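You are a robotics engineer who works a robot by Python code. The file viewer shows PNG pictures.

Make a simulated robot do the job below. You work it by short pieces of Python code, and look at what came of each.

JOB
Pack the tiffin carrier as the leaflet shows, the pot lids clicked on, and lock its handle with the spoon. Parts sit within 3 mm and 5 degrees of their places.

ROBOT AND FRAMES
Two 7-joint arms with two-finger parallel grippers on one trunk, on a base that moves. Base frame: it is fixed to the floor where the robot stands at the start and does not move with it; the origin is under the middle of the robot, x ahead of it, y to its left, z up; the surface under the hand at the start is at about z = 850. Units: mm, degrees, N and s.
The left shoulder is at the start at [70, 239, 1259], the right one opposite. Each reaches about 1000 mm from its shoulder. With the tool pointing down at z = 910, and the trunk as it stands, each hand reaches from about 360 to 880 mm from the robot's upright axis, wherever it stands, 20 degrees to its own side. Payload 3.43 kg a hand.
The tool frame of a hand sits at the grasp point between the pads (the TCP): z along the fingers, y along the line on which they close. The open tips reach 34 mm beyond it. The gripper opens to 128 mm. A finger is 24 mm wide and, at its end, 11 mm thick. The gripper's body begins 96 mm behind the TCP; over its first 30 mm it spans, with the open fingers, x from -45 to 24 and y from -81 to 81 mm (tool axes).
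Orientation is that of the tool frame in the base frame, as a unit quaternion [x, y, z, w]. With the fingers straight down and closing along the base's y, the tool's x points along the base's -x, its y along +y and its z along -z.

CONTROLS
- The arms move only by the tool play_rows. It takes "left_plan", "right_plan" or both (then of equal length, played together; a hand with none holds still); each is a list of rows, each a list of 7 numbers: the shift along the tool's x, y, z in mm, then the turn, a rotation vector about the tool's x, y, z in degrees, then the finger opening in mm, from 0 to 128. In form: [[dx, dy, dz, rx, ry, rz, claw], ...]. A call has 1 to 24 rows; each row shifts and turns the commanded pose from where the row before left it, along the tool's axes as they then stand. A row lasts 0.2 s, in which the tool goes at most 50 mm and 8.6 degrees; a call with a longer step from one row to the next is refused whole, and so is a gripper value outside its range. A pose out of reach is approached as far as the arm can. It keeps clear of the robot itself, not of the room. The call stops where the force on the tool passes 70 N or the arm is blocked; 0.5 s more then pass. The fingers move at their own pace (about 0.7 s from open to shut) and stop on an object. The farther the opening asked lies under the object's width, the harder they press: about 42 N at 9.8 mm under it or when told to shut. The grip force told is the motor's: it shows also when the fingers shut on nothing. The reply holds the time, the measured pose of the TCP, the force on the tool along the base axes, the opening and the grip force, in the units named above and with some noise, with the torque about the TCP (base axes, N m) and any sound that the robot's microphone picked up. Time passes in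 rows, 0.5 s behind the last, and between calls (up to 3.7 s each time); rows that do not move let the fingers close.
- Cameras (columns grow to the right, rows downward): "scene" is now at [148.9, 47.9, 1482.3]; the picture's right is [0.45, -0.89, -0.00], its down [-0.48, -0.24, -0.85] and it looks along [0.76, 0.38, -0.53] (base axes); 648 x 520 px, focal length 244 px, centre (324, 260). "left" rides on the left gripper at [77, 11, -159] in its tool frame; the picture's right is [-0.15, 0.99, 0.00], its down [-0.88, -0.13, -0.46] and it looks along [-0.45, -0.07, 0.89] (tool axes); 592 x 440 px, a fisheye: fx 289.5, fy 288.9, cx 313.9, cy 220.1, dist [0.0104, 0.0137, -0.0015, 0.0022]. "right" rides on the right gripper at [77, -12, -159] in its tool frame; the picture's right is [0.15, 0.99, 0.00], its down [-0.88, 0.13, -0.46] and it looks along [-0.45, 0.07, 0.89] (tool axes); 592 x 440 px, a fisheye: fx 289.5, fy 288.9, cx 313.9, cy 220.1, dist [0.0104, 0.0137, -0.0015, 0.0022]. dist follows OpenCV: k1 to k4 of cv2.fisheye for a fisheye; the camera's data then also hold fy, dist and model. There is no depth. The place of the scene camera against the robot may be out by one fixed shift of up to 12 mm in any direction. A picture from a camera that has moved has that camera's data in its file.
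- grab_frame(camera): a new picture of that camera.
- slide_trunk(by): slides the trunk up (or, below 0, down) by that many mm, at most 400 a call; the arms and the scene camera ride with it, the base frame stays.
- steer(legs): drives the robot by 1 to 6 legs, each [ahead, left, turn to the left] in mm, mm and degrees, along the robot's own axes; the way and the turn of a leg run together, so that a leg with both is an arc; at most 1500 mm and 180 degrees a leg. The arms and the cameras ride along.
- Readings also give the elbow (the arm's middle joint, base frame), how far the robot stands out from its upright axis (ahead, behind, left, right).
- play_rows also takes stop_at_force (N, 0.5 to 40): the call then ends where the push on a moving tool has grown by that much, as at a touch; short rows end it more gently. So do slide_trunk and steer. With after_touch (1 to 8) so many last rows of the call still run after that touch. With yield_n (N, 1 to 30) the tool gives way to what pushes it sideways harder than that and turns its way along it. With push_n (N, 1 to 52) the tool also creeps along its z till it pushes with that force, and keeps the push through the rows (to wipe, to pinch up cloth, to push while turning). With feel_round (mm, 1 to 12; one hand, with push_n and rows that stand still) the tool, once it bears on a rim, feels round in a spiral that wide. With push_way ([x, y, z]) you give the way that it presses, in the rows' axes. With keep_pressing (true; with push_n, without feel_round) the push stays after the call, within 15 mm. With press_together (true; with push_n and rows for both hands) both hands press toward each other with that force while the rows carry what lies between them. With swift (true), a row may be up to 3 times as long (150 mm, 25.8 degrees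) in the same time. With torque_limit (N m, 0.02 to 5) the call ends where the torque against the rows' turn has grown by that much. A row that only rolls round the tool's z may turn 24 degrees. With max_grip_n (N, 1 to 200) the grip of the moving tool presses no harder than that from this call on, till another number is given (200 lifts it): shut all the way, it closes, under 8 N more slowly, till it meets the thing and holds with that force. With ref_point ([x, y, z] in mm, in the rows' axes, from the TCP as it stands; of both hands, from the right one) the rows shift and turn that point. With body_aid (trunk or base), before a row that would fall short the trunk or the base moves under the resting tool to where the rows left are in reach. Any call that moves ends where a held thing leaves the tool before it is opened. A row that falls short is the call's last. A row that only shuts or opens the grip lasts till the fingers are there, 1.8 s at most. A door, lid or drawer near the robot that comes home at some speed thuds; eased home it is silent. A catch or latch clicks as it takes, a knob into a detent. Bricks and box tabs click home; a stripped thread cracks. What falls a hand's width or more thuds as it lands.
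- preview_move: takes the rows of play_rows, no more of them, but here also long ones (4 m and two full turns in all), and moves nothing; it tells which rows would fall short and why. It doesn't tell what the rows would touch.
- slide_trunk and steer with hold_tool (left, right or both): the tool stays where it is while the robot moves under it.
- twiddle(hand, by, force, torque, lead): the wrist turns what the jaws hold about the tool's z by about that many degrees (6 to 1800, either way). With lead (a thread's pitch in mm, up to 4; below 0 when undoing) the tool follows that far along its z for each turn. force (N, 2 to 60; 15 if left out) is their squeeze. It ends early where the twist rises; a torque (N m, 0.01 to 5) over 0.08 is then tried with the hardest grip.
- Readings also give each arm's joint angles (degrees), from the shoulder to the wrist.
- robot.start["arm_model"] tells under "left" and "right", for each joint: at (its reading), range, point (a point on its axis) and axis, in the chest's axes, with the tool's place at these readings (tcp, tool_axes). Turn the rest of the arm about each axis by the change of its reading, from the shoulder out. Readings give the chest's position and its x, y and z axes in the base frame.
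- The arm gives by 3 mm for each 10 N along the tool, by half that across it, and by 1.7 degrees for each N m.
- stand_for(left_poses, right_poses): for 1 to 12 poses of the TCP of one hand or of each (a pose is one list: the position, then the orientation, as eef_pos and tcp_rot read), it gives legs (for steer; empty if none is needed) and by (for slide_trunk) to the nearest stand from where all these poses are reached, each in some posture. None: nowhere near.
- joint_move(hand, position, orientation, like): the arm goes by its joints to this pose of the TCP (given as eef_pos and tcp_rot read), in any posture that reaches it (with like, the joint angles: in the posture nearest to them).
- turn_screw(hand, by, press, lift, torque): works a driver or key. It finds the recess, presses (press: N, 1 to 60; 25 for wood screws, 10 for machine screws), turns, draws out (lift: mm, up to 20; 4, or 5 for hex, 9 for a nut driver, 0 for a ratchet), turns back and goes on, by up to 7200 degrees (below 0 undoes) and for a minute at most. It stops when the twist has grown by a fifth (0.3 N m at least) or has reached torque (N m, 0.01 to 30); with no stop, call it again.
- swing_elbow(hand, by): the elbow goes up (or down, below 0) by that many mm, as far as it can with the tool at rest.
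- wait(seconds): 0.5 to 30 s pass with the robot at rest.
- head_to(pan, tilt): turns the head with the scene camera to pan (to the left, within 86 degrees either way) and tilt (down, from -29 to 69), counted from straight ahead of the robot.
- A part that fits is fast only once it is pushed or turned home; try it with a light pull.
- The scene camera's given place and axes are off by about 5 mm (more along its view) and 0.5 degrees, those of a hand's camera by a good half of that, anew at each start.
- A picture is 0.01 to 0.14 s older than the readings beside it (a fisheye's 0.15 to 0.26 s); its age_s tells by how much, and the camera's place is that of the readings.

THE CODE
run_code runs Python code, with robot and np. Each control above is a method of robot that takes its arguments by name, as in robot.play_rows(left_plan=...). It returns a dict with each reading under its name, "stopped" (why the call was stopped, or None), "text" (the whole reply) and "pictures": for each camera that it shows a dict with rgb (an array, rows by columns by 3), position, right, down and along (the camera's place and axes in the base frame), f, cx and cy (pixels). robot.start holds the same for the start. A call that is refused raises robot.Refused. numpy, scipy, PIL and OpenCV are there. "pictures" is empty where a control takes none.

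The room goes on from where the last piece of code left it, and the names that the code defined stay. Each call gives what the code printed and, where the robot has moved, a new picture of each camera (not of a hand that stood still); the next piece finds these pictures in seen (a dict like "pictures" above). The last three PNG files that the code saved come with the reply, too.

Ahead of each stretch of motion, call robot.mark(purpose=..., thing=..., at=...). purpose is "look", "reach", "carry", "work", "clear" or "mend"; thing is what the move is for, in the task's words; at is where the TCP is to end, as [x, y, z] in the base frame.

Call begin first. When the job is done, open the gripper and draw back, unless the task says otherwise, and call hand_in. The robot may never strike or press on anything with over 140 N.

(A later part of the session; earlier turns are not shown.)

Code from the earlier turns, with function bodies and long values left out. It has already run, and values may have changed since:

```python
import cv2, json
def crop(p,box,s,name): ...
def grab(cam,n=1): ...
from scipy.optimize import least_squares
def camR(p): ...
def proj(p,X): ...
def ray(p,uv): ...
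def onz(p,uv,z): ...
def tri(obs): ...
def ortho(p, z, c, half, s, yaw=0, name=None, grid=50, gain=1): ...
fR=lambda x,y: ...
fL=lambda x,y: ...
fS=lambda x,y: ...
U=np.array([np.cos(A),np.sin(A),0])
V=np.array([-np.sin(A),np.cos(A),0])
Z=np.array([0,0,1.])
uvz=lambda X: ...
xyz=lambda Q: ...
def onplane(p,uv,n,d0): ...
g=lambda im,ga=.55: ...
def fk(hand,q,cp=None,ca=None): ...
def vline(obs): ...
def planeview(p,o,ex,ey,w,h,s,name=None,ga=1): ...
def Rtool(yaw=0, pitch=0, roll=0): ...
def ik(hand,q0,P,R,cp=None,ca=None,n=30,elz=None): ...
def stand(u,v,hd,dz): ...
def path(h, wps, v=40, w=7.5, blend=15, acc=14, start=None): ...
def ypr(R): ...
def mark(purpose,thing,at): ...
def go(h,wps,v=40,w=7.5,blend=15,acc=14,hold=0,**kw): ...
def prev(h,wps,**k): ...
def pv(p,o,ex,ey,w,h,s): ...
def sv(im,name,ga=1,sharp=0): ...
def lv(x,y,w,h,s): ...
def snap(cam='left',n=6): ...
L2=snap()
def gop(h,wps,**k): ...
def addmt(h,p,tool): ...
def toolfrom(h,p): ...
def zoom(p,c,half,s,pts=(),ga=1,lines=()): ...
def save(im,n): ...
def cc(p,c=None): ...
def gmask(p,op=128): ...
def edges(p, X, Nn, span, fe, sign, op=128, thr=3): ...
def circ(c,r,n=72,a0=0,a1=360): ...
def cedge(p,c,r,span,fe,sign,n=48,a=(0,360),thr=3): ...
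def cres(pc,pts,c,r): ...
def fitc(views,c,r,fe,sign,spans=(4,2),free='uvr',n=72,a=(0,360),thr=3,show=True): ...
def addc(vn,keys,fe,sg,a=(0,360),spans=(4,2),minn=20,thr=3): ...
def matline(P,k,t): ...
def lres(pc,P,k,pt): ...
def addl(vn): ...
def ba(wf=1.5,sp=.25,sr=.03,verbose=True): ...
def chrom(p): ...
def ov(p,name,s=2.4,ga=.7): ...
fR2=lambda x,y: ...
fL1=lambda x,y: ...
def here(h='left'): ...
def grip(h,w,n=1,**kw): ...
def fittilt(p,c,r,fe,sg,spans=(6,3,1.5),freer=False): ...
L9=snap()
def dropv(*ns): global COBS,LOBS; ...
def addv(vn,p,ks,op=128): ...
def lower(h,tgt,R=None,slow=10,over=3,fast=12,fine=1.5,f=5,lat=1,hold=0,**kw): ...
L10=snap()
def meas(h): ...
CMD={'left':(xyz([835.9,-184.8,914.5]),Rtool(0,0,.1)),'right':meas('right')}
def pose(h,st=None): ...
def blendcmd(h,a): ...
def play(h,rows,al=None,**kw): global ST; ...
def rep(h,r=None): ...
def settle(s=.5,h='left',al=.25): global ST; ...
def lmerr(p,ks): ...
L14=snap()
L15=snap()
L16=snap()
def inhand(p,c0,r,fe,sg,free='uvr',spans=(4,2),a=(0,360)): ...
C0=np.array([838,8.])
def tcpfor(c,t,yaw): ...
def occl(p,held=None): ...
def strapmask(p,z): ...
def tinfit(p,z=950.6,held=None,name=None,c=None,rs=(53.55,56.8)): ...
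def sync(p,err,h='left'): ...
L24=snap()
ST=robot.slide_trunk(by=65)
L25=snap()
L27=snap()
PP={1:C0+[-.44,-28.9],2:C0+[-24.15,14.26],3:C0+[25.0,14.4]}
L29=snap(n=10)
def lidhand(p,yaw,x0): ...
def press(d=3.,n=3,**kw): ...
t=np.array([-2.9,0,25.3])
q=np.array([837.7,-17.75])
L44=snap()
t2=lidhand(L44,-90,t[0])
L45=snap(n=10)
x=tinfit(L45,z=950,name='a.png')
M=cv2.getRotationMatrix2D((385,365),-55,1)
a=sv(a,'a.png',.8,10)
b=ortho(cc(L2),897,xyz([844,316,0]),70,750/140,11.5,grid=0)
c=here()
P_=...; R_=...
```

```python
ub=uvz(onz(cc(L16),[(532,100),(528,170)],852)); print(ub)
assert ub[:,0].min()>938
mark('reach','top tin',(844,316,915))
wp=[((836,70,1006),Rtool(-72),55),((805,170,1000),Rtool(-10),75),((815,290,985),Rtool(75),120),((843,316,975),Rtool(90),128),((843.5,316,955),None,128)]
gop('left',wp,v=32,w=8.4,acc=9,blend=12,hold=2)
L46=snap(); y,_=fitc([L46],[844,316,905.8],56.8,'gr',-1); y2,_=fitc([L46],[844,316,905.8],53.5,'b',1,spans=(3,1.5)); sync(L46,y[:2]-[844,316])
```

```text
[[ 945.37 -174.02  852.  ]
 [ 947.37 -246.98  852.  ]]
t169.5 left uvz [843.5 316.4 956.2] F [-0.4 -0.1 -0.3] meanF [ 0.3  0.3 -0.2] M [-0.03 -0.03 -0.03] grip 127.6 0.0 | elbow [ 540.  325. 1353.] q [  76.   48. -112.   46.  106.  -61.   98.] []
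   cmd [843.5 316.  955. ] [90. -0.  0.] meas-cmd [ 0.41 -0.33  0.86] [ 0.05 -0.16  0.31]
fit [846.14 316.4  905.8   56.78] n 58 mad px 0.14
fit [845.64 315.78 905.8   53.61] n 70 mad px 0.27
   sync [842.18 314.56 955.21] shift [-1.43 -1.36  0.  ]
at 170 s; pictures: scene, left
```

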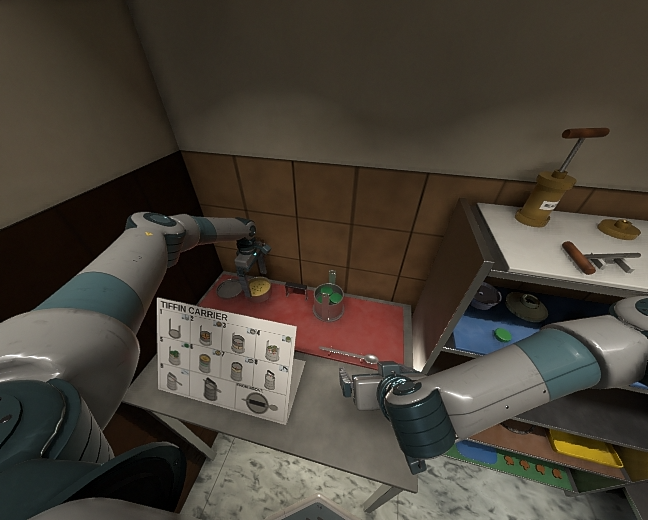

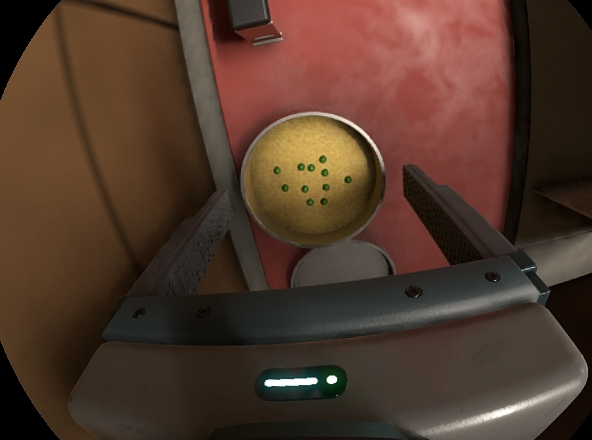

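```python
gop('left',[((843.8,315.8,946),Rtool(90),None),((843.8,315.8,914.5),None,None)],v=8,acc=4,blend=3,hold=1)
assert np.linalg.norm(ST['left_force'])<3
grip('left',100,max_grip_n=32)
L47=snap(); L47['op']=114; t=inhand(L47,[0,0,8.5],56.8,'gr',-1,'uvz')
assert 111<ST['left_grip_width']<115 and abs(t[0])<3
q=tcpfor(C0,t,0)
mark('carry','top tin',(*q,999))
gop('left',[((838,312,985),Rtool(88),None),((815,220,1060),Rtool(50),None),((835,100,1104),Rtool(5),None),((*q,1104),Rtool(0),None),((*q,1088),None,None)],v=26,w=7,acc=6,blend=12,hold=2)
L48=snap(); L48['op']=114; t2=inhand(L48,t,53.55,'b',1,'uvz',spans=(3,1.5)); t2=inhand(L48,t,56.8,'gr',-1,'uvz')
y,_=fitc([L48],[837.7,7.2,861.5],64.6,'gr',-1,free='uv',a=(135,225)); print(uvz(toolfrom('left',L48)[0]))
for p in(L9,L14): y_,_=fitc([p],[837.7,7.2,861.5],64.6,'gr',-1,free='uv',a=(135,225))
save(zoom(L48,(315,115),(60,35),8,ga=1.2),'a.png')
```

```text
t171.9 left uvz [845.3 318.6 914.7] F [-0.5  0.4  0. ] meanF None M [ 0.02 -0.   -0.03] grip 127.6 0.1 | elbow [ 542.  304. 1318.] q [  70.   44. -109.   38.  108.  -59.   93.] []
   cmd [843.8 315.8 914.5] [90. -0.  0.] meas-cmd [ 1.69  1.14 -0.38] [-0.06 -0.12 -0.08]
t173.0 left uvz [845.  318.9 914.7] F [0.7 0.4 1.4] meanF [1.  0.3 0.2] M [ 0.09 -0.3  -0.01] grip 113.4 28.6 | elbow [ 542.  304. 1318.] q [  70.   44. -109.   38.  108.  -59.   93.] []
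   cmd [844.22 316.08 914.4 ] [89.99 -0.03 -0.02] meas-cmd [ 0.97  1.21 -0.29] [-0.05 -0.12 -0.03]
   in hand [0.53 0.07 8.36] r 56.8 n 46
t178.8 left uvz [ 839.9    9.5 1088.3] F [-0.1  0.5 -2.3] meanF [-0.1 -0.1 -3. ] M [ 0.01 -0.02 -0.01] grip 113.4 29.1 | elbow [ 595.  226. 1435.] q [  91.   34. -111.   72.   97.  -71.   49.] []
   cmd [ 838.53    7.93 1088.  ] [ 0. -0.  0.] meas-cmd [1.2  1.76 0.28] [-0.05  0.07  0.3 ]
   in hand [1.14 0.29 5.97] r 53.55 n 45
   in hand [0.51 0.15 8.5 ] r 56.8 n 33
fit [837.95   7.96 861.5   64.6 ] n 72 mad px 0.12
[ 839.61    9.82 1088.26]
fit [837.46   8.05 861.5   64.6 ] n 72 mad px 0.08
fit [837.32   5.36 861.5   64.6 ] n 72 mad px 0.08
at 179 s; pictures: scene, left, a.png
```

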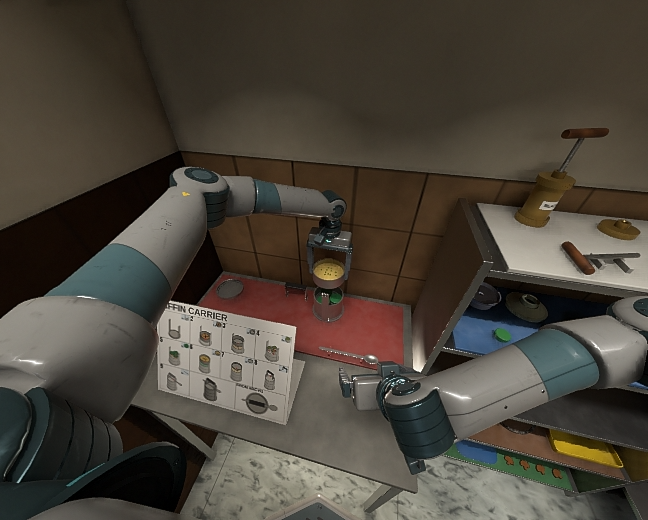

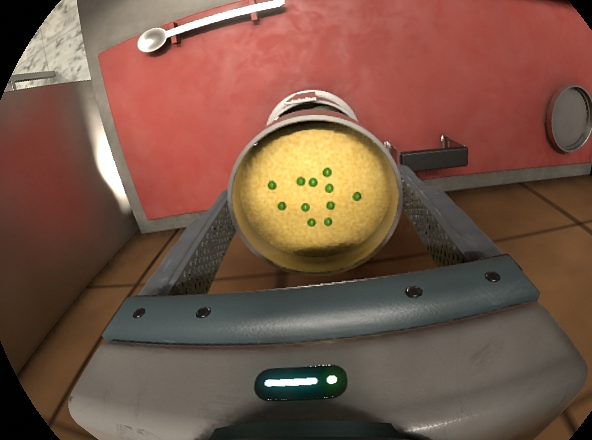

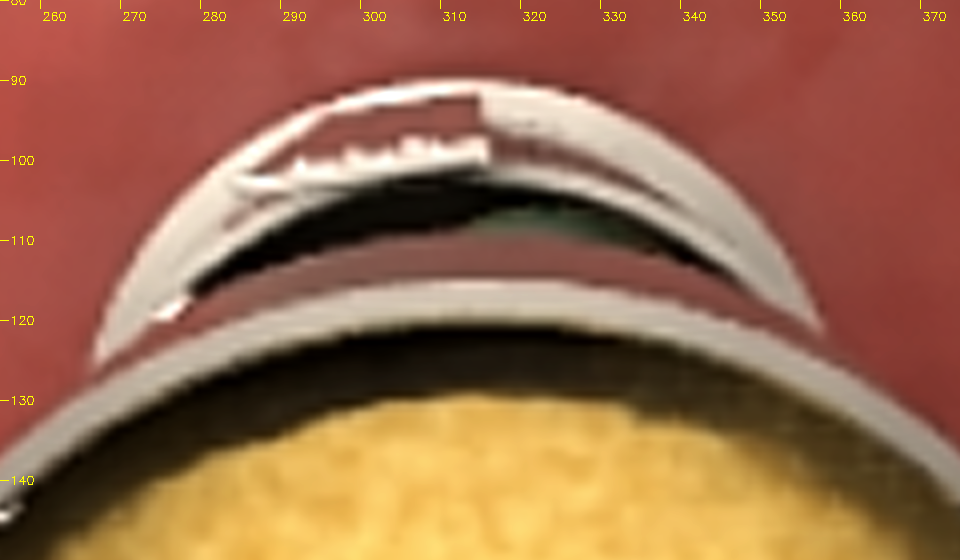

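```python
sync(L48,y[:2]-[837.9,8.0])
lower('left',(*q,998.5),Rtool(),fast=10,slow=9,over=4,f=7)
L49=snap(); R11=snap('right',10); L49['op']=114; y,_=fitc([L49],[837.7,7.2,861.5],64.6,'gr',-1,free='uv',a=(135,225)); print(uvz(toolfrom('left',L49)[0]))
save(zoom(R11,(335,230),(50,52),9,ga=.6)[::-1,::-1],'a.png')
```

```text
sync [ 839.55    9.86 1088.07] shift [0.72 1.49 0.  ]
t184.7 left uvz [838.4   8.2 999.5] F [ 1.   0.1 -1. ] meanF None M [-0.04 -0.01 -0.01] grip 113.4 28.9 | elbow [ 596.  203. 1381.] q [  83.   31. -112.   66.   95.  -64.   46.] ["stopped in row 18 (left hand): the force on the tool changed by as much as was asked; the commanded pose now lies on the row's line, as far along as the tool got"]
   cmd [838.53   7.93 998.91] [ 0. -0.  0.] meas-cmd [-0.56 -0.55  0.03] [ 0.01 -0.09 -0.  ]
fit [837.15   6.7  861.5   64.6 ] n 72 mad px 0.12
[837.57   6.53 998.38]
at 185 s; pictures: scene, left, a.png
```

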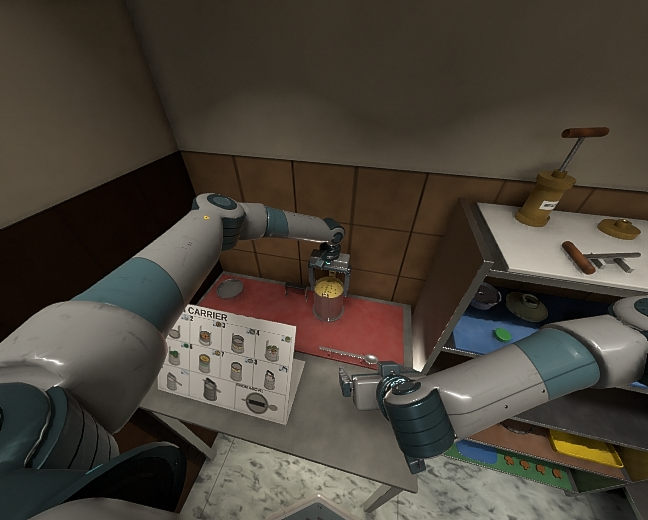

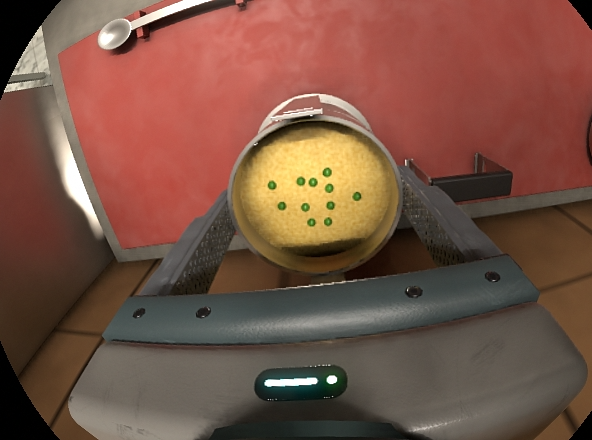

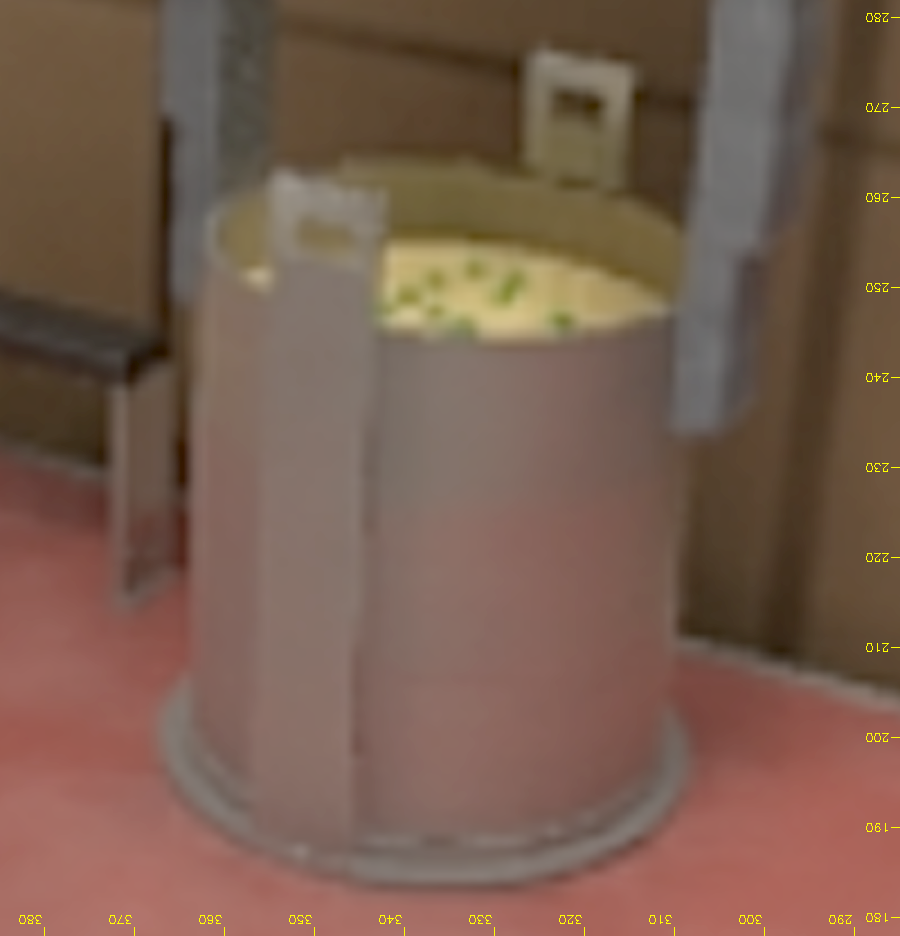

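```python
c=here(); mark('clear','top tin',(c[0],c[1],1055))
grip('left',128)
mark('reach','cover',(829,442.5,899))
gop('left',[((c[0],c[1],1056),None,128),((834,150,1056),None,None),((790,330,985),Rtool(7),None)],v=34,acc=6,blend=8)
print(ST['robot x, y, heading'])
d=xyz([12,62,0]); ST=robot.steer(legs=[[float(d[0]),float(d[1]),-7]]); rep('left'); rep('right'); print(ST['robot x, y, heading'])
for h in CMD: blendcmd(h,1)
prev('left',[((829,442.5,945),Rtool(),None),((829,442.5,899),None,None)])
```

```text
t185.3 left uvz [838.2   6.7 997.9] F [ 0.6 -0.1  0.4] meanF [ 0.1  0.2 -0.3] M [0.02 0.01 0.  ] grip 127.5 0.1 | elbow [ 599.  202. 1380.] q [  83.   30. -112.   65.   95.  -64.   46.] []
   cmd [838.53   7.93 998.91] [ 0. -0.  0.] meas-cmd [-0.45 -1.68 -0.95] [-0.04 -0.11 -0.03]
t189.1 left uvz [790.  328.3 983.7] F [-0.1  0.4 -0.7] meanF None M [0.02 0.04 0.02] grip 127.5 0.0 | elbow [ 494.  390. 1385.] q [  80.   59. -111.   67.   97.  -60.   25.] []
   cmd [790. 330. 985.] [ 7. -0.  0.] meas-cmd [-0.61 -0.42 -0.45] [ 0.07 -0.07 -0.19]
[94.7, -109.5, 0.1]
t191.0 left uvz [854.8 299.1 986. ] F [-1.  -0.1 -0.8] meanF None M [0.03 0.01 0.03] grip 127.5 0.1 | elbow [ 570.  392. 1387.] q [  80.   59. -111.   67.   97.  -60.   25.] []
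t191.0 right uvz [ 501.5 -164.3 1107.5] F [ 0.6 -0.   1. ] meanF None M [ 0.01 -0.01  0.01] grip 128.1 0.0 | elbow [ 457. -502. 1371.] q [  82.   12. -114.  139. -150.   89.  -74.] []
[99.6, -50.7, -7.0]
   cmd [790. 330. 985.] [ 7. -0.  0.] meas-cmd [ 64.6  -31.19   0.91] [-6.96 -0.01 -0.07]
   cmd [ 496.72 -173.79 1106.99] [17.21 36.88 -0.07] meas-cmd [5.01 8.91 0.72] [-7.    0.02  0.03]
8 rows: every row is in reach
 model q [  63.   58. -106.   41.  112.  -55.   -3.] err 0.0 elbow end [ 549.  395. 1319.] min [ 542.  390. 1319.] max [ 571.  419. 1382.]
at 191 s; pictures: scene, right, left
```

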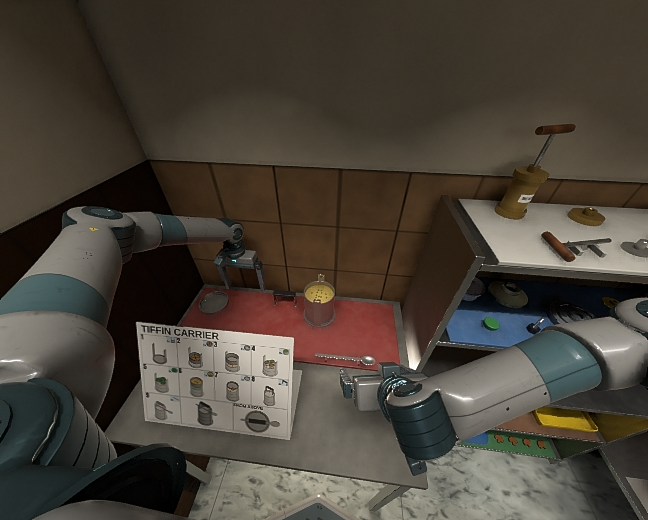

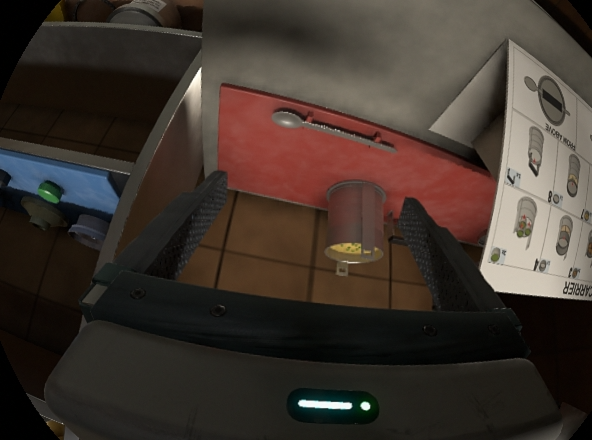

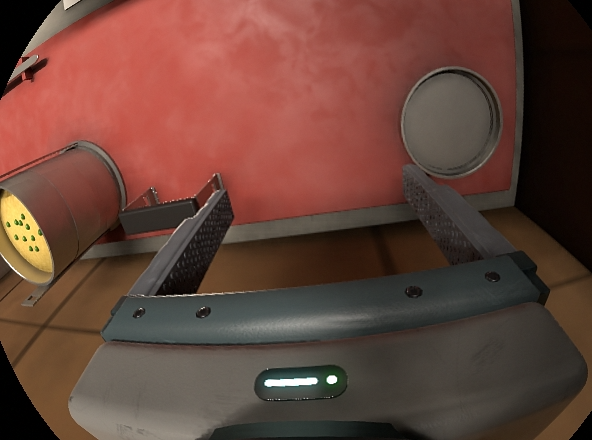

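```python
L50=snap()
gop('left',[((830,432,950),Rtool(),None),((829,441.5,927),None,None)],v=26,acc=6,blend=8,hold=2)
L51=snap(); y,_=fitc([L51],[829,442.5,877],56.8,'gr',-1,free='uvz'); y2,_=fitc([L51],y[:3],53.5,'gray',1,spans=(2.5,1.5)); sync(L51,y[:2]-[829,442.5]); print(uvz(toolfrom('left',L51)[0]))
save(zoom(L51,(315,175),(100,85),6,ga=.7),'a.png')
```

```text
t194.3 left uvz [829.1 441.4 925.4] F [ 0.6 -0.7  0.2] meanF [ 0.3  0.  -0.3] M [0.   0.01 0.01] grip 127.5 0.1 | elbow [ 540.  419. 1348.] q [  68.   63. -108.   50.  108.  -55.    2.] []
   cmd [829.  441.5 927. ] [-0. -0.  0.] meas-cmd [ 0.13  0.05 -1.71] [ 0.02 -0.04 -0.22]
fit [830.15 441.96 877.76  56.8 ] n 59 mad px 0.11
fit [829.55 442.07 877.76  53.6 ] n 72 mad px 0.28
   sync [827.96 442.28 926.57] shift [-1.07  0.77  0.  ]
[829.12 441.73 925.18]
at 194 s; pictures: scene, left, a.png
```

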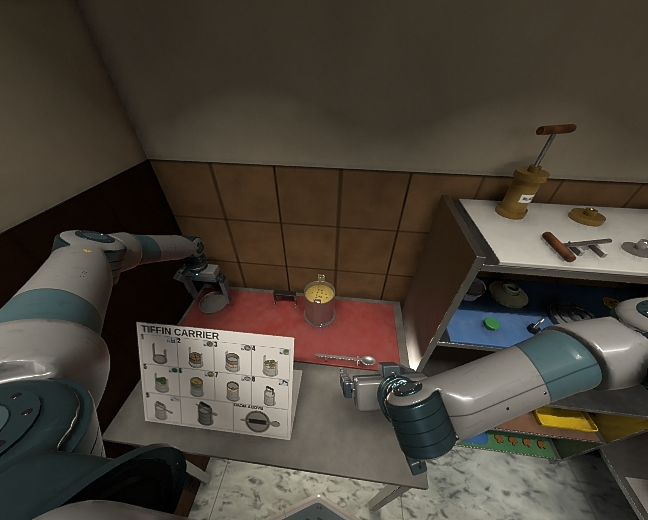

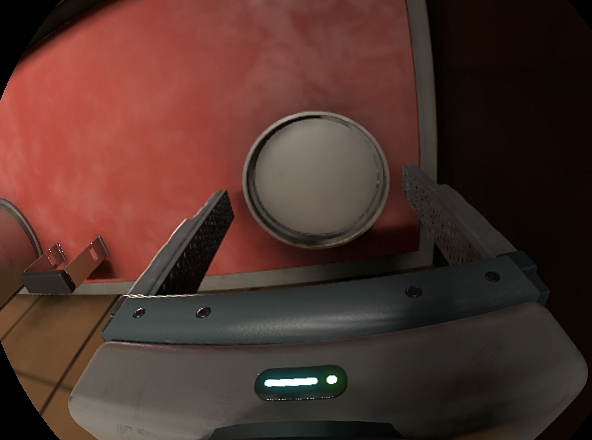

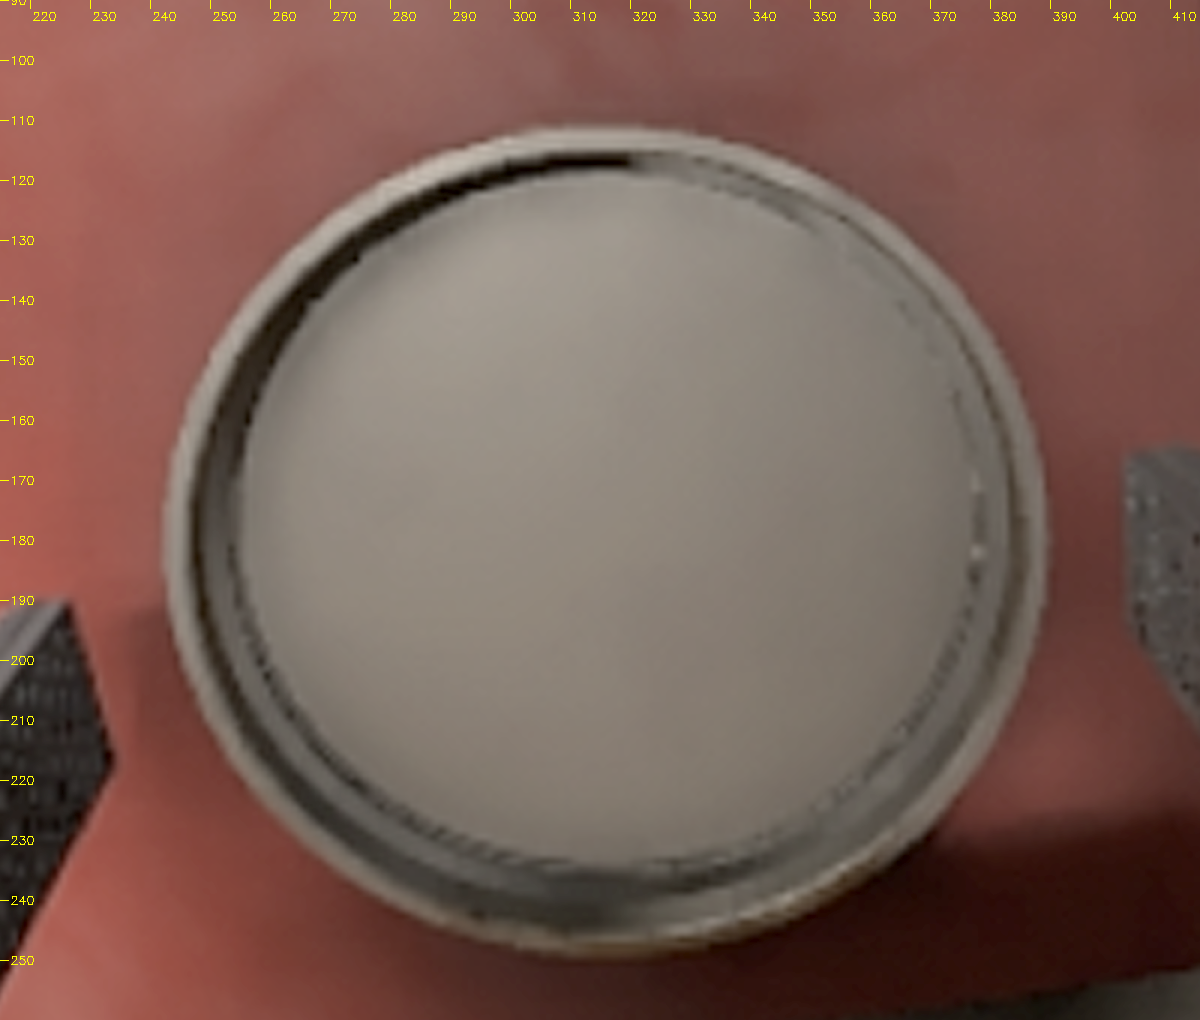

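```python
c=here(); CMD['left']=(xyz([c[0],c[1],925.7]),CMD['left'][1])
gop('left',[((828.8,442.5,900.7),Rtool(),None)],v=7,acc=3,hold=1,al=0)
assert np.linalg.norm(ST['left_force'])<3
grip('left',100,max_grip_n=32)
L52=snap(); L52['op']=114; t=inhand(L52,[0,0,22.7],56.8,'gr',-1,'uvz')
assert 111<ST['left_grip_width']<115 and abs(t[0])<3
q=tcpfor(C0,t,0)
mark('carry','cover',(*q,1025))
gop('left',[((829,438,935),None,None),((832,270,1030),None,None),((838,120,1086),None,None),((*q,1086),None,None),((*q,1072),None,None)],v=30,acc=6,blend=10,hold=2)
L53=snap(); L53['op']=114; t2=inhand(L53,t,56.8,'gr',-1,'uvz'); fittilt(L53,here()-[0,0,22.7],53.5,'gray',1,spans=(3,2,1.5))
y,_=fitc([L53],[837.7,7.2,861.5],64.6,'gr',-1,free='uv',a=(135,225)); sync(L53,y[:2]-[837.9,8.0])
R12=snap('right',8); save(zoom(R12,(355,250),(50,52),9,ga=.6)[::-1,::-1],'a.png')
save(np.hstack([zoom(p,(315,185),(100,90),3.7,ga=.7) for p in(L52,L53)]),'b.png')
```

```text
t195.9 left uvz [829.8 441.4 901.2] F [-0.1  0.4  0.7] meanF None M [0.02 0.03 0.02] grip 127.5 0.1 | elbow [ 547.  408. 1327.] q [  64.   60. -106.   45.  110.  -54.   -1.] []
   cmd [828.8 442.5 900.7] [-0. -0.  0.] meas-cmd [ 0.44 -1.25  0.51] [ 0.12 -0.15 -0.19]
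t197.1 left uvz [829.8 441.8 901.3] F [-0.4 -0.5 -0.2] meanF [-0.1  0.2  0. ] M [0.02 0.04 0.  ] grip 113.2 28.2 | elbow [ 546.  403. 1327.] q [  64.   60. -106.   45.  110.  -54.   -1.] []
   cmd [828.8 442.5 900.7] [-0. -0.  0.] meas-cmd [ 0.72 -0.56  0.24] [ 0.1  -0.01 -0.24]
   in hand [ 0.36 -0.01 22.62] r 56.8 n 44
t202.5 left uvz [ 840.1    8.3 1072.1] F [ 0.1 -0.1 -0.8] meanF [ 0.2  0.  -0.8] M [-0.02  0.01  0.  ] grip 113.2 28.2 | elbow [ 641.  262. 1424.] q [  89.   40. -108.   80.   92.  -70.   59.] []
   cmd [ 838.36    8.01 1072.  ] [-0. -0.  0.] meas-cmd [1.47 0.33 0.42] [ 0.16  0.02 -0.19]
   in hand [ 0.1  -0.14 23.1 ] r 56.8 n 49
tilt fit [ 838.45    8.57 1050.72   -0.45    0.57   53.5 ] 59 0.17
fit [837.4    8.25 861.5   64.6 ] n 72 mad px 0.1
   sync [ 840.04    8.16 1072.1 ] shift [1.32 0.07 0.  ]
at 203 s; pictures: scene, left, a.png, b.png
```

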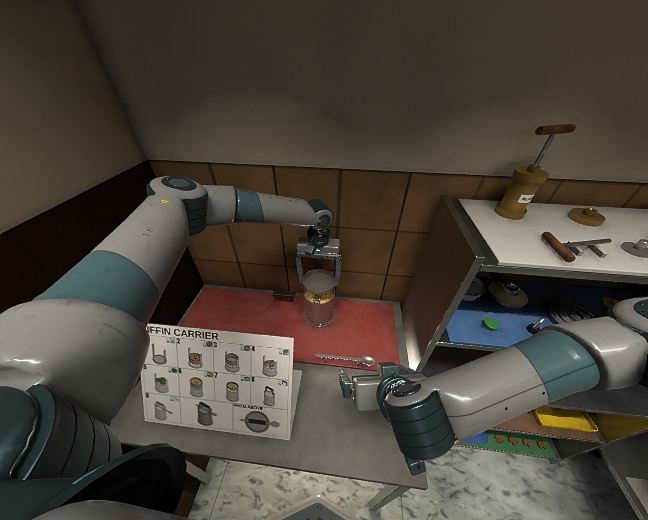

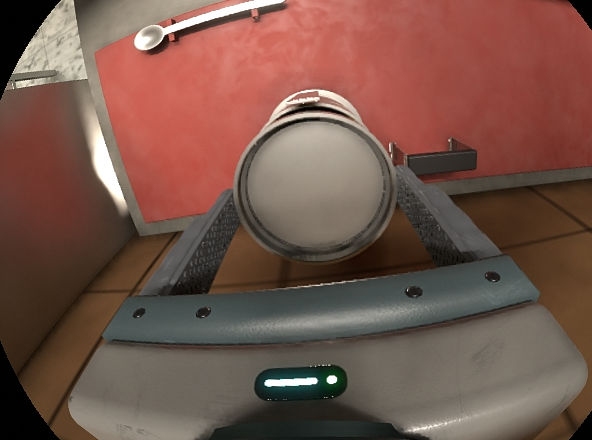

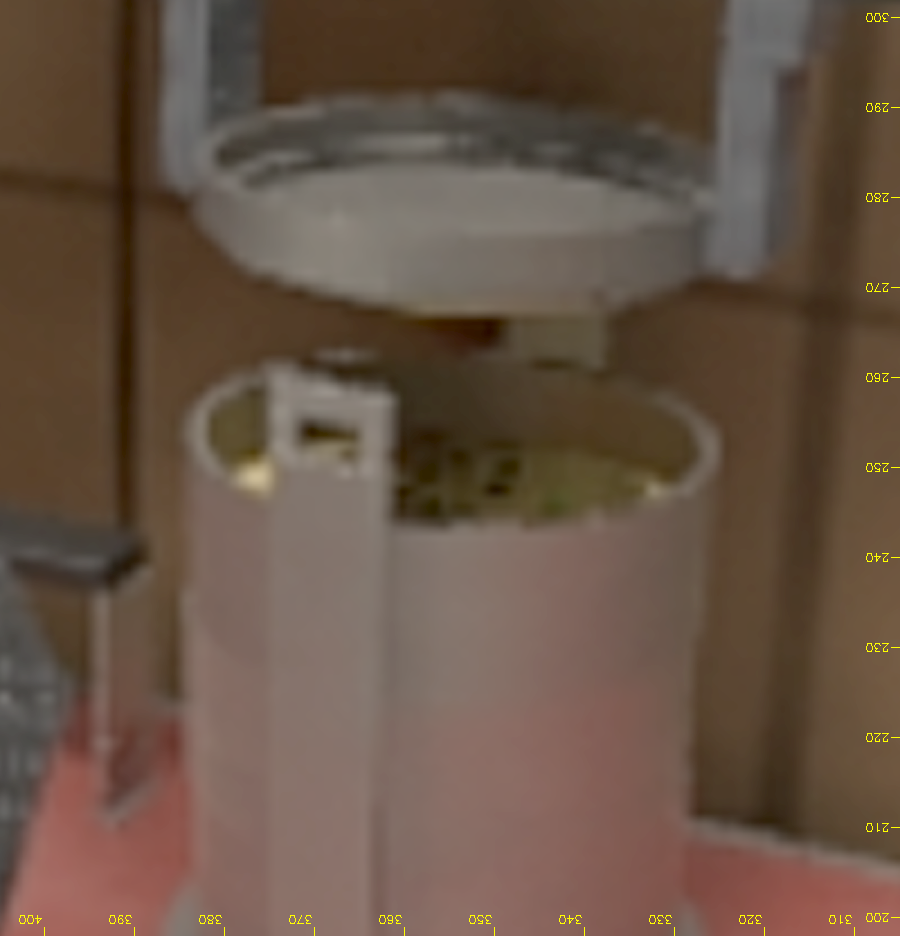

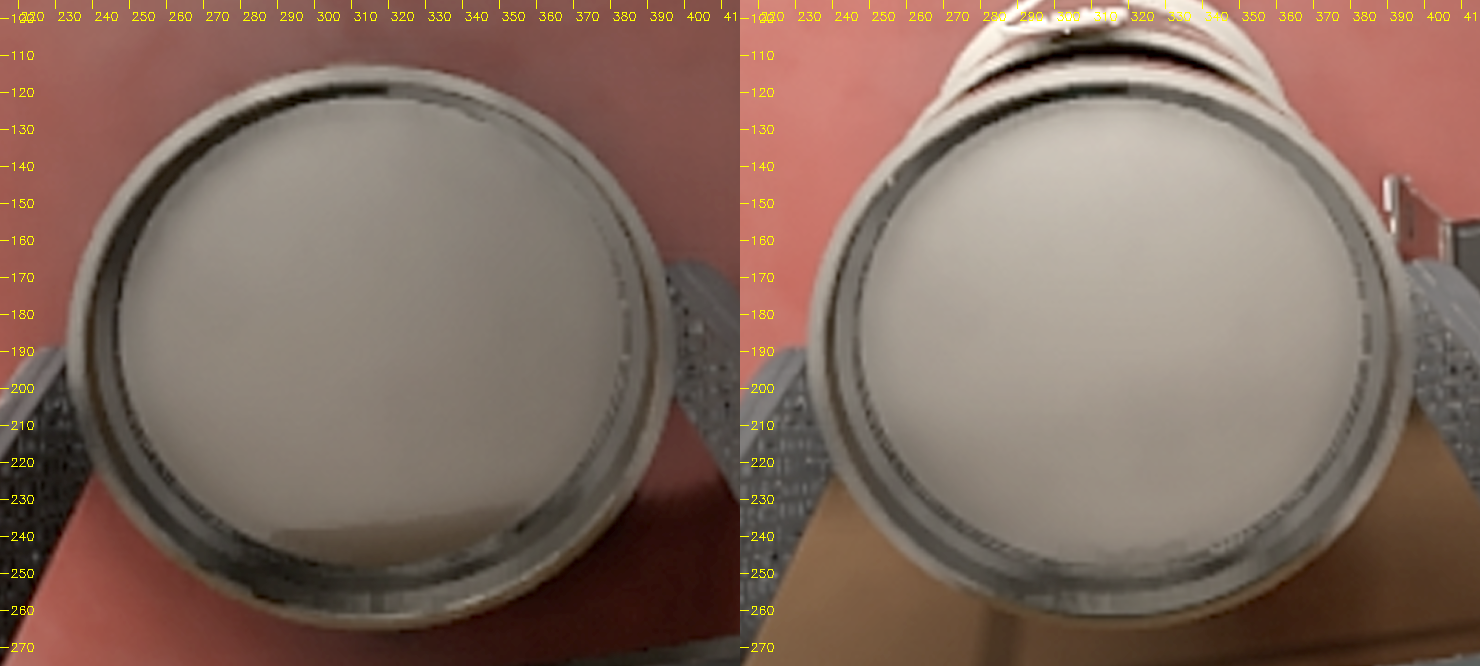

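```python
lower('left',(838.4,8,1025.5),Rtool(),fast=6,slow=8,over=4,f=6)
L54=snap(); R13=snap('right',10); L54['op']=114; y,_=fitc([L54],[837.7,7.2,861.5],64.6,'gr',-1,free='uv',a=(135,225)); print(uvz(toolfrom('left',L54)[0]))
save(zoom(R13,(355,240),(50,45),9,ga=.6)[::-1,::-1],'a.png')
save(np.vstack([np.hstack([zoom(L10,(520,205),(60,45),6,ga=.6),zoom(L29,(60,240),(60,45),6,ga=.6)]),np.hstack([zoom(L27,(425,220),(60,45),6,ga=.6),zoom(L24,(472,140),(60,45),6,ga=.6)])]),'b.png')
save(np.vstack([np.hstack([ortho(cc(p),z,xyz([876,148,0]),(70,40),4,11.5,grid=0,gain=1.6) for z in(915,925,935)]) for p in(L24,L27,L15)]),'c.png')
```

```text
t206.4 left uvz [ 839.4    6.6 1024.7] F [ 1.2 -0.   1.3] meanF None M [ 0.13 -0.01  0.01] grip 113.2 28.4 | elbow [ 639.  255. 1393.] q [  84.   38. -108.   77.   90.  -67.   58.] ["stopped in row 15 (left hand): the force on the tool changed by as much as was asked; the commanded pose now lies on the row's line, as far along as the tool got"]
   cmd [ 838.4     8.   1024.95] [ 0. -0.  0.] meas-cmd [ 0.31 -1.29  0.  ] [0.11 0.02 0.23]
fit [837.78   7.74 861.5   64.6 ] n 72 mad px 0.07
[ 838.06    6.84 1025.21]
at 206 s; pictures: scene, left, a.png, b.png, c.png
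```

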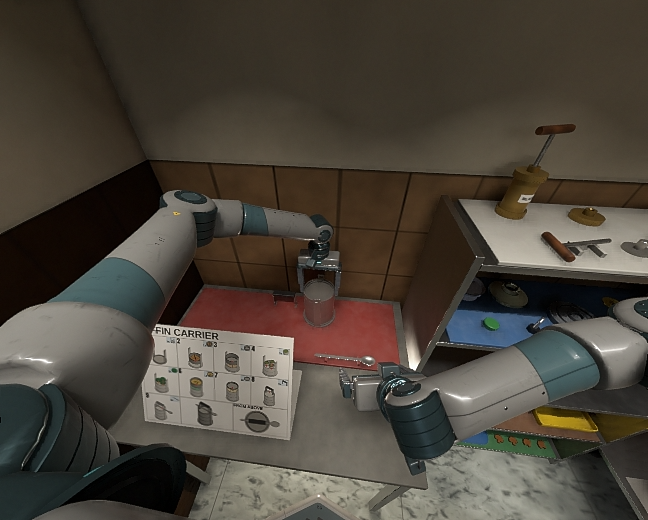

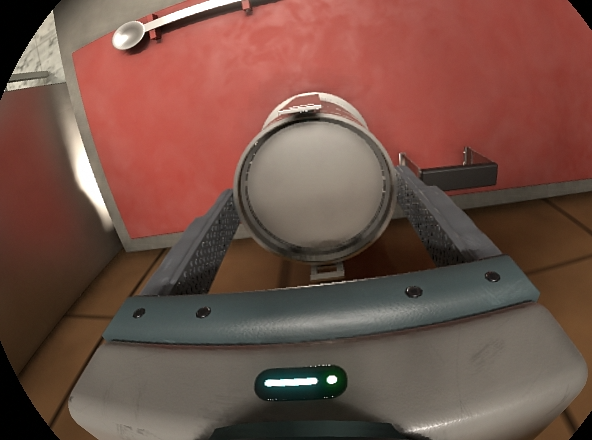

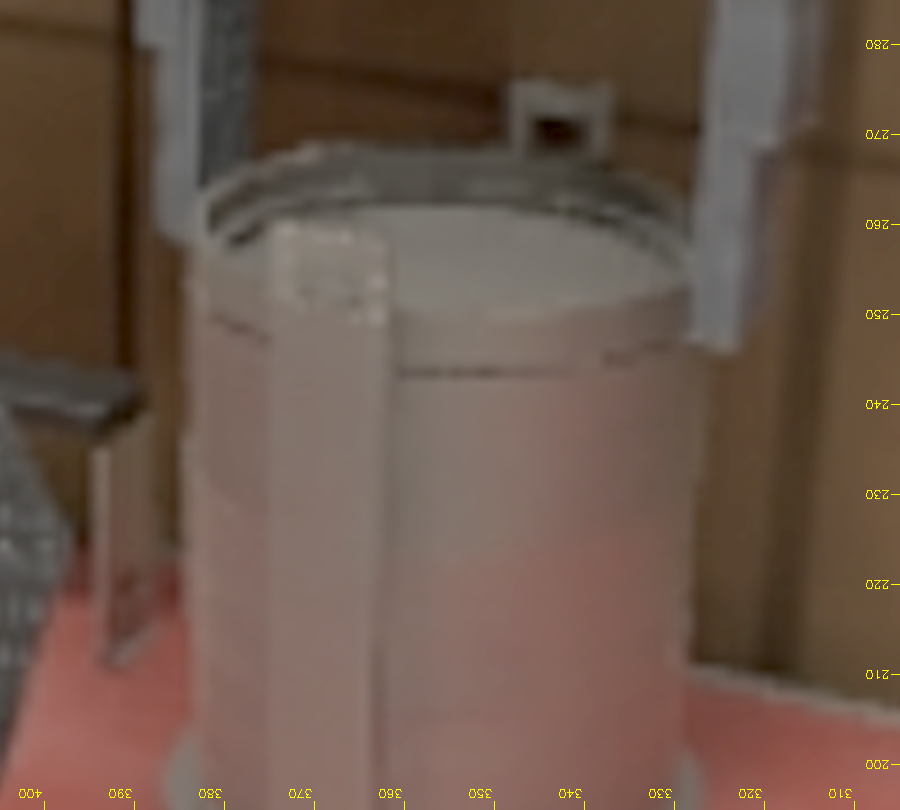

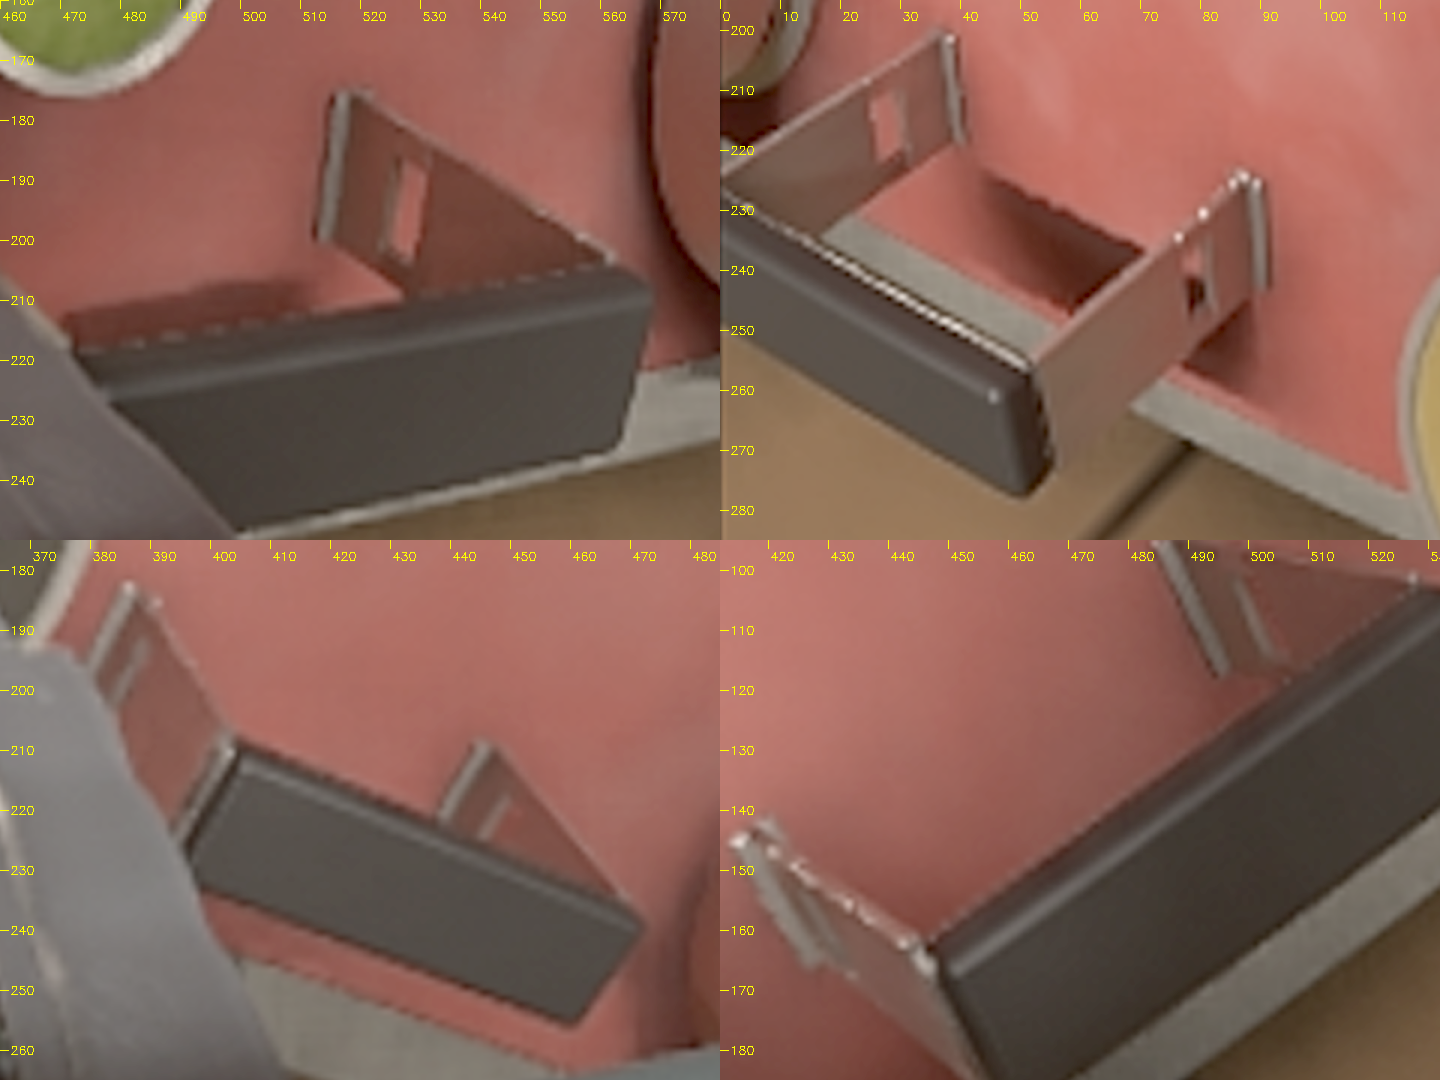

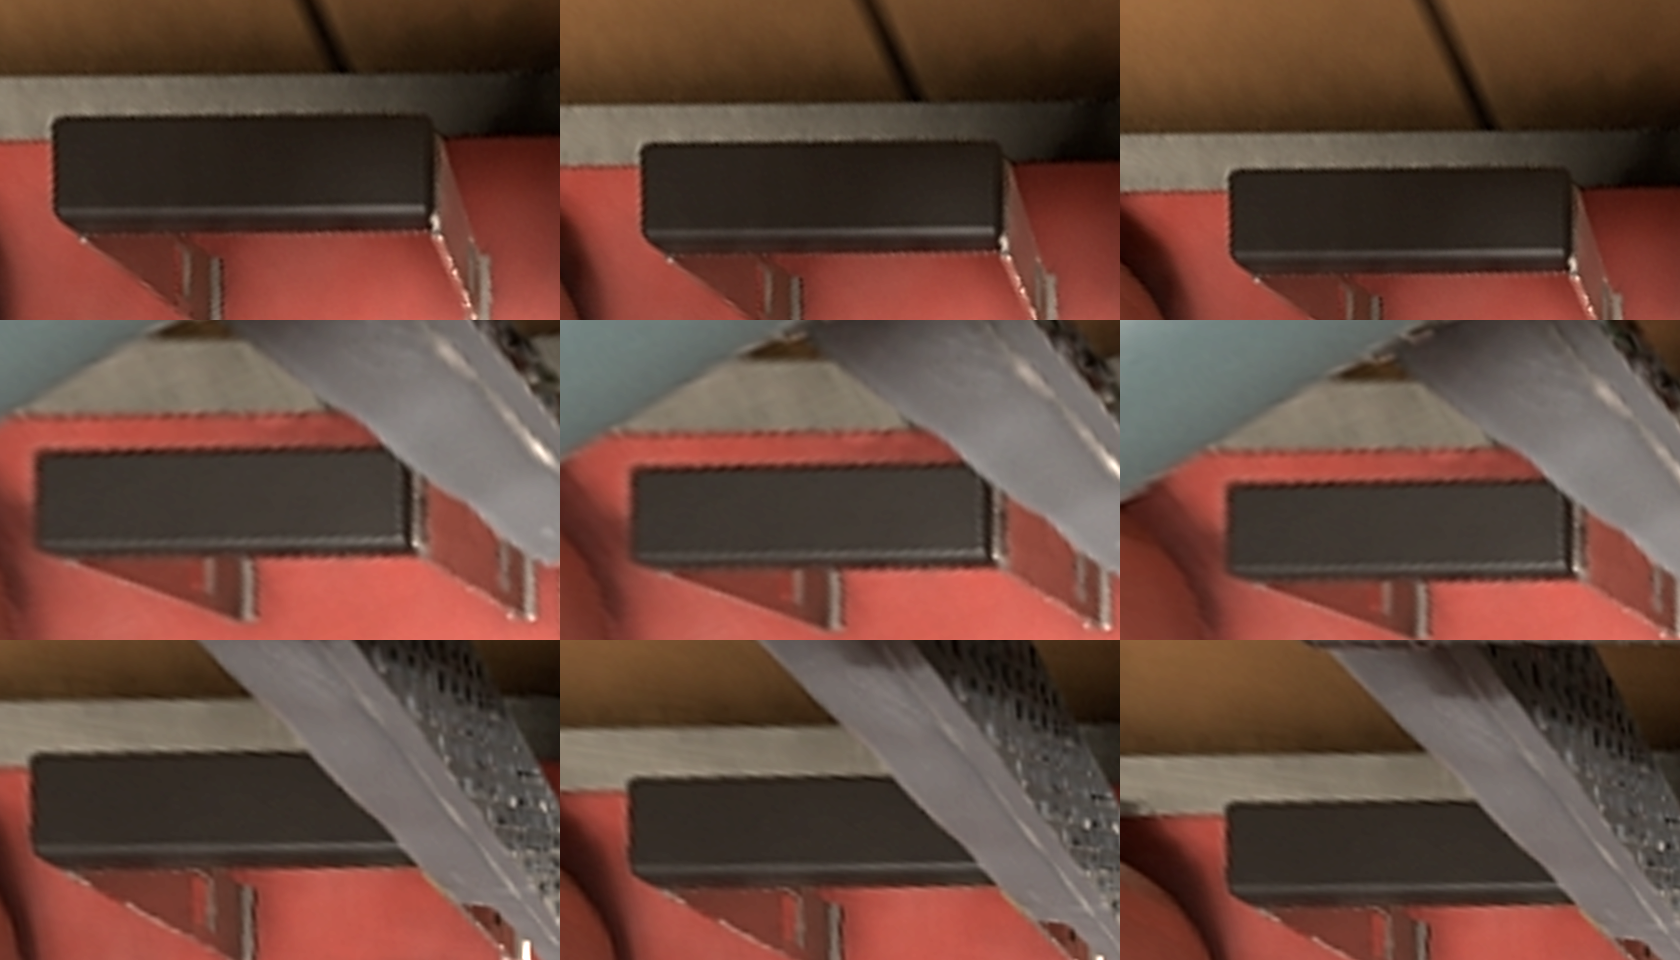

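```python
c=here(); mark('clear','cover',(c[0],c[1],1062))
grip('left',128)
mark('reach','handle',(863.5,148,949))
gop('left',[((c[0],c[1],1064),None,128),((860,148,1060),Rtool(.5),110),((863.5,148,984),None,106)],v=26,acc=5,blend=7,hold=2)
L55=snap(n=10); L55['op']=106; print(uvz(toolfrom('left',L55)[0]))
R14=snap('right',10); save(zoom(R14,(355,240),(50,45),9,ga=.6)[::-1,::-1],'b.png')
def rectfit(p,c,hl,hw,ang,fe='gray',sg=1,spans=(4,2),sides='abcd',free=(0,1,3),name=None,thr=3):
    # rectangle: long axis at angle ang (deg from u); x=[u,v,z,ang,hl,hw]
    pc=cc(p); x=np.array([*c,ang,hl,hw],float); free=list(free)
    def side(x,s,n=24):
        a=np.radians(x[3]); e1=np.cos(a)*U+np.sin(a)*V; e2=np.cross(Z,e1); C=xyz(x[:3])
        N,d,h,l={'a':(e2,e1,x[5],x[4]),'b':(-e2,e1,x[5],x[4]),'c':(e1,e2,x[4],x[5]),'d':(-e1,e2,x[4],x[5])}[s]
        n=n if s in'ab' else n//2
        return C+N*h+np.linspace(-l+3,l-3,n)[:,None]*d,np.tile(N,(n,1)),d
    for sp in spans:
        ob={s:edges(p,*side(x,s)[:2],sp,fe,sg,thr=thr) for s in sides}
        def f(y):
            z=x.copy(); z[free]=y; r=[]
            for s,pt in ob.items():
                if not len(pt): continue
                X,N,d=side(z,s); r.append((onz(pc,pt,z[2])-X[0])@N[0])
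            return np.concatenate(r)
        so=least_squares(f,x[free],loss='cauchy',f_scale=.3); x[free]=so.x
    print('   rect',x,{s:len(o) for s,o in ob.items()},np.median(abs(so.fun)).round(2))
    if name: save(zoom(p,proj(pc,xyz(x[:3])),(95,65),7,pts=np.vstack(list(ob.values())),ga=.6),name)
    return x
hx=rectfit(L55,[863.5,148,935],43,12,90.5,'r',1,sides='bcd',free=(0,1,3,4),name='a.png')
```

```text
t207.1 left uvz [ 839.3    6.5 1024.5] F [ 0.1 -0.1  0.3] meanF [-0.1 -0.1  0.2] M [ 0.03 -0.03  0.03] grip 128.0 0.0 | elbow [ 639.  255. 1393.] q [  84.   38. -108.   77.   90.  -67.   58.] []
   cmd [ 838.4     8.   1024.95] [ 0. -0.  0.] meas-cmd [ 0.34 -1.41 -0.2 ] [ 0.12 -0.02  0.16]
t210.6 left uvz [863.  146.6 985.8] F [0.4 0.2 0.2] meanF [-0.2  0.1  0. ] M [0.01 0.01 0.01] grip 104.9 0.0 | elbow [ 613.  320. 1377.] q [  80.   48. -108.   70.   92.  -63.   42.] []
   cmd [863.5 148.  984. ] [ 0.5 -0.   0. ] meas-cmd [-0.36 -1.41  1.45] [-0.03 -0.13  0.06]
[863.23 146.6  985.11]
   rect [864.64 152.01 935.    90.66  43.04  12.  ] {'b': 24, 'c': 12, 'd': 12} 0.08
at 211 s; pictures: scene, left, b.png, a.png
```

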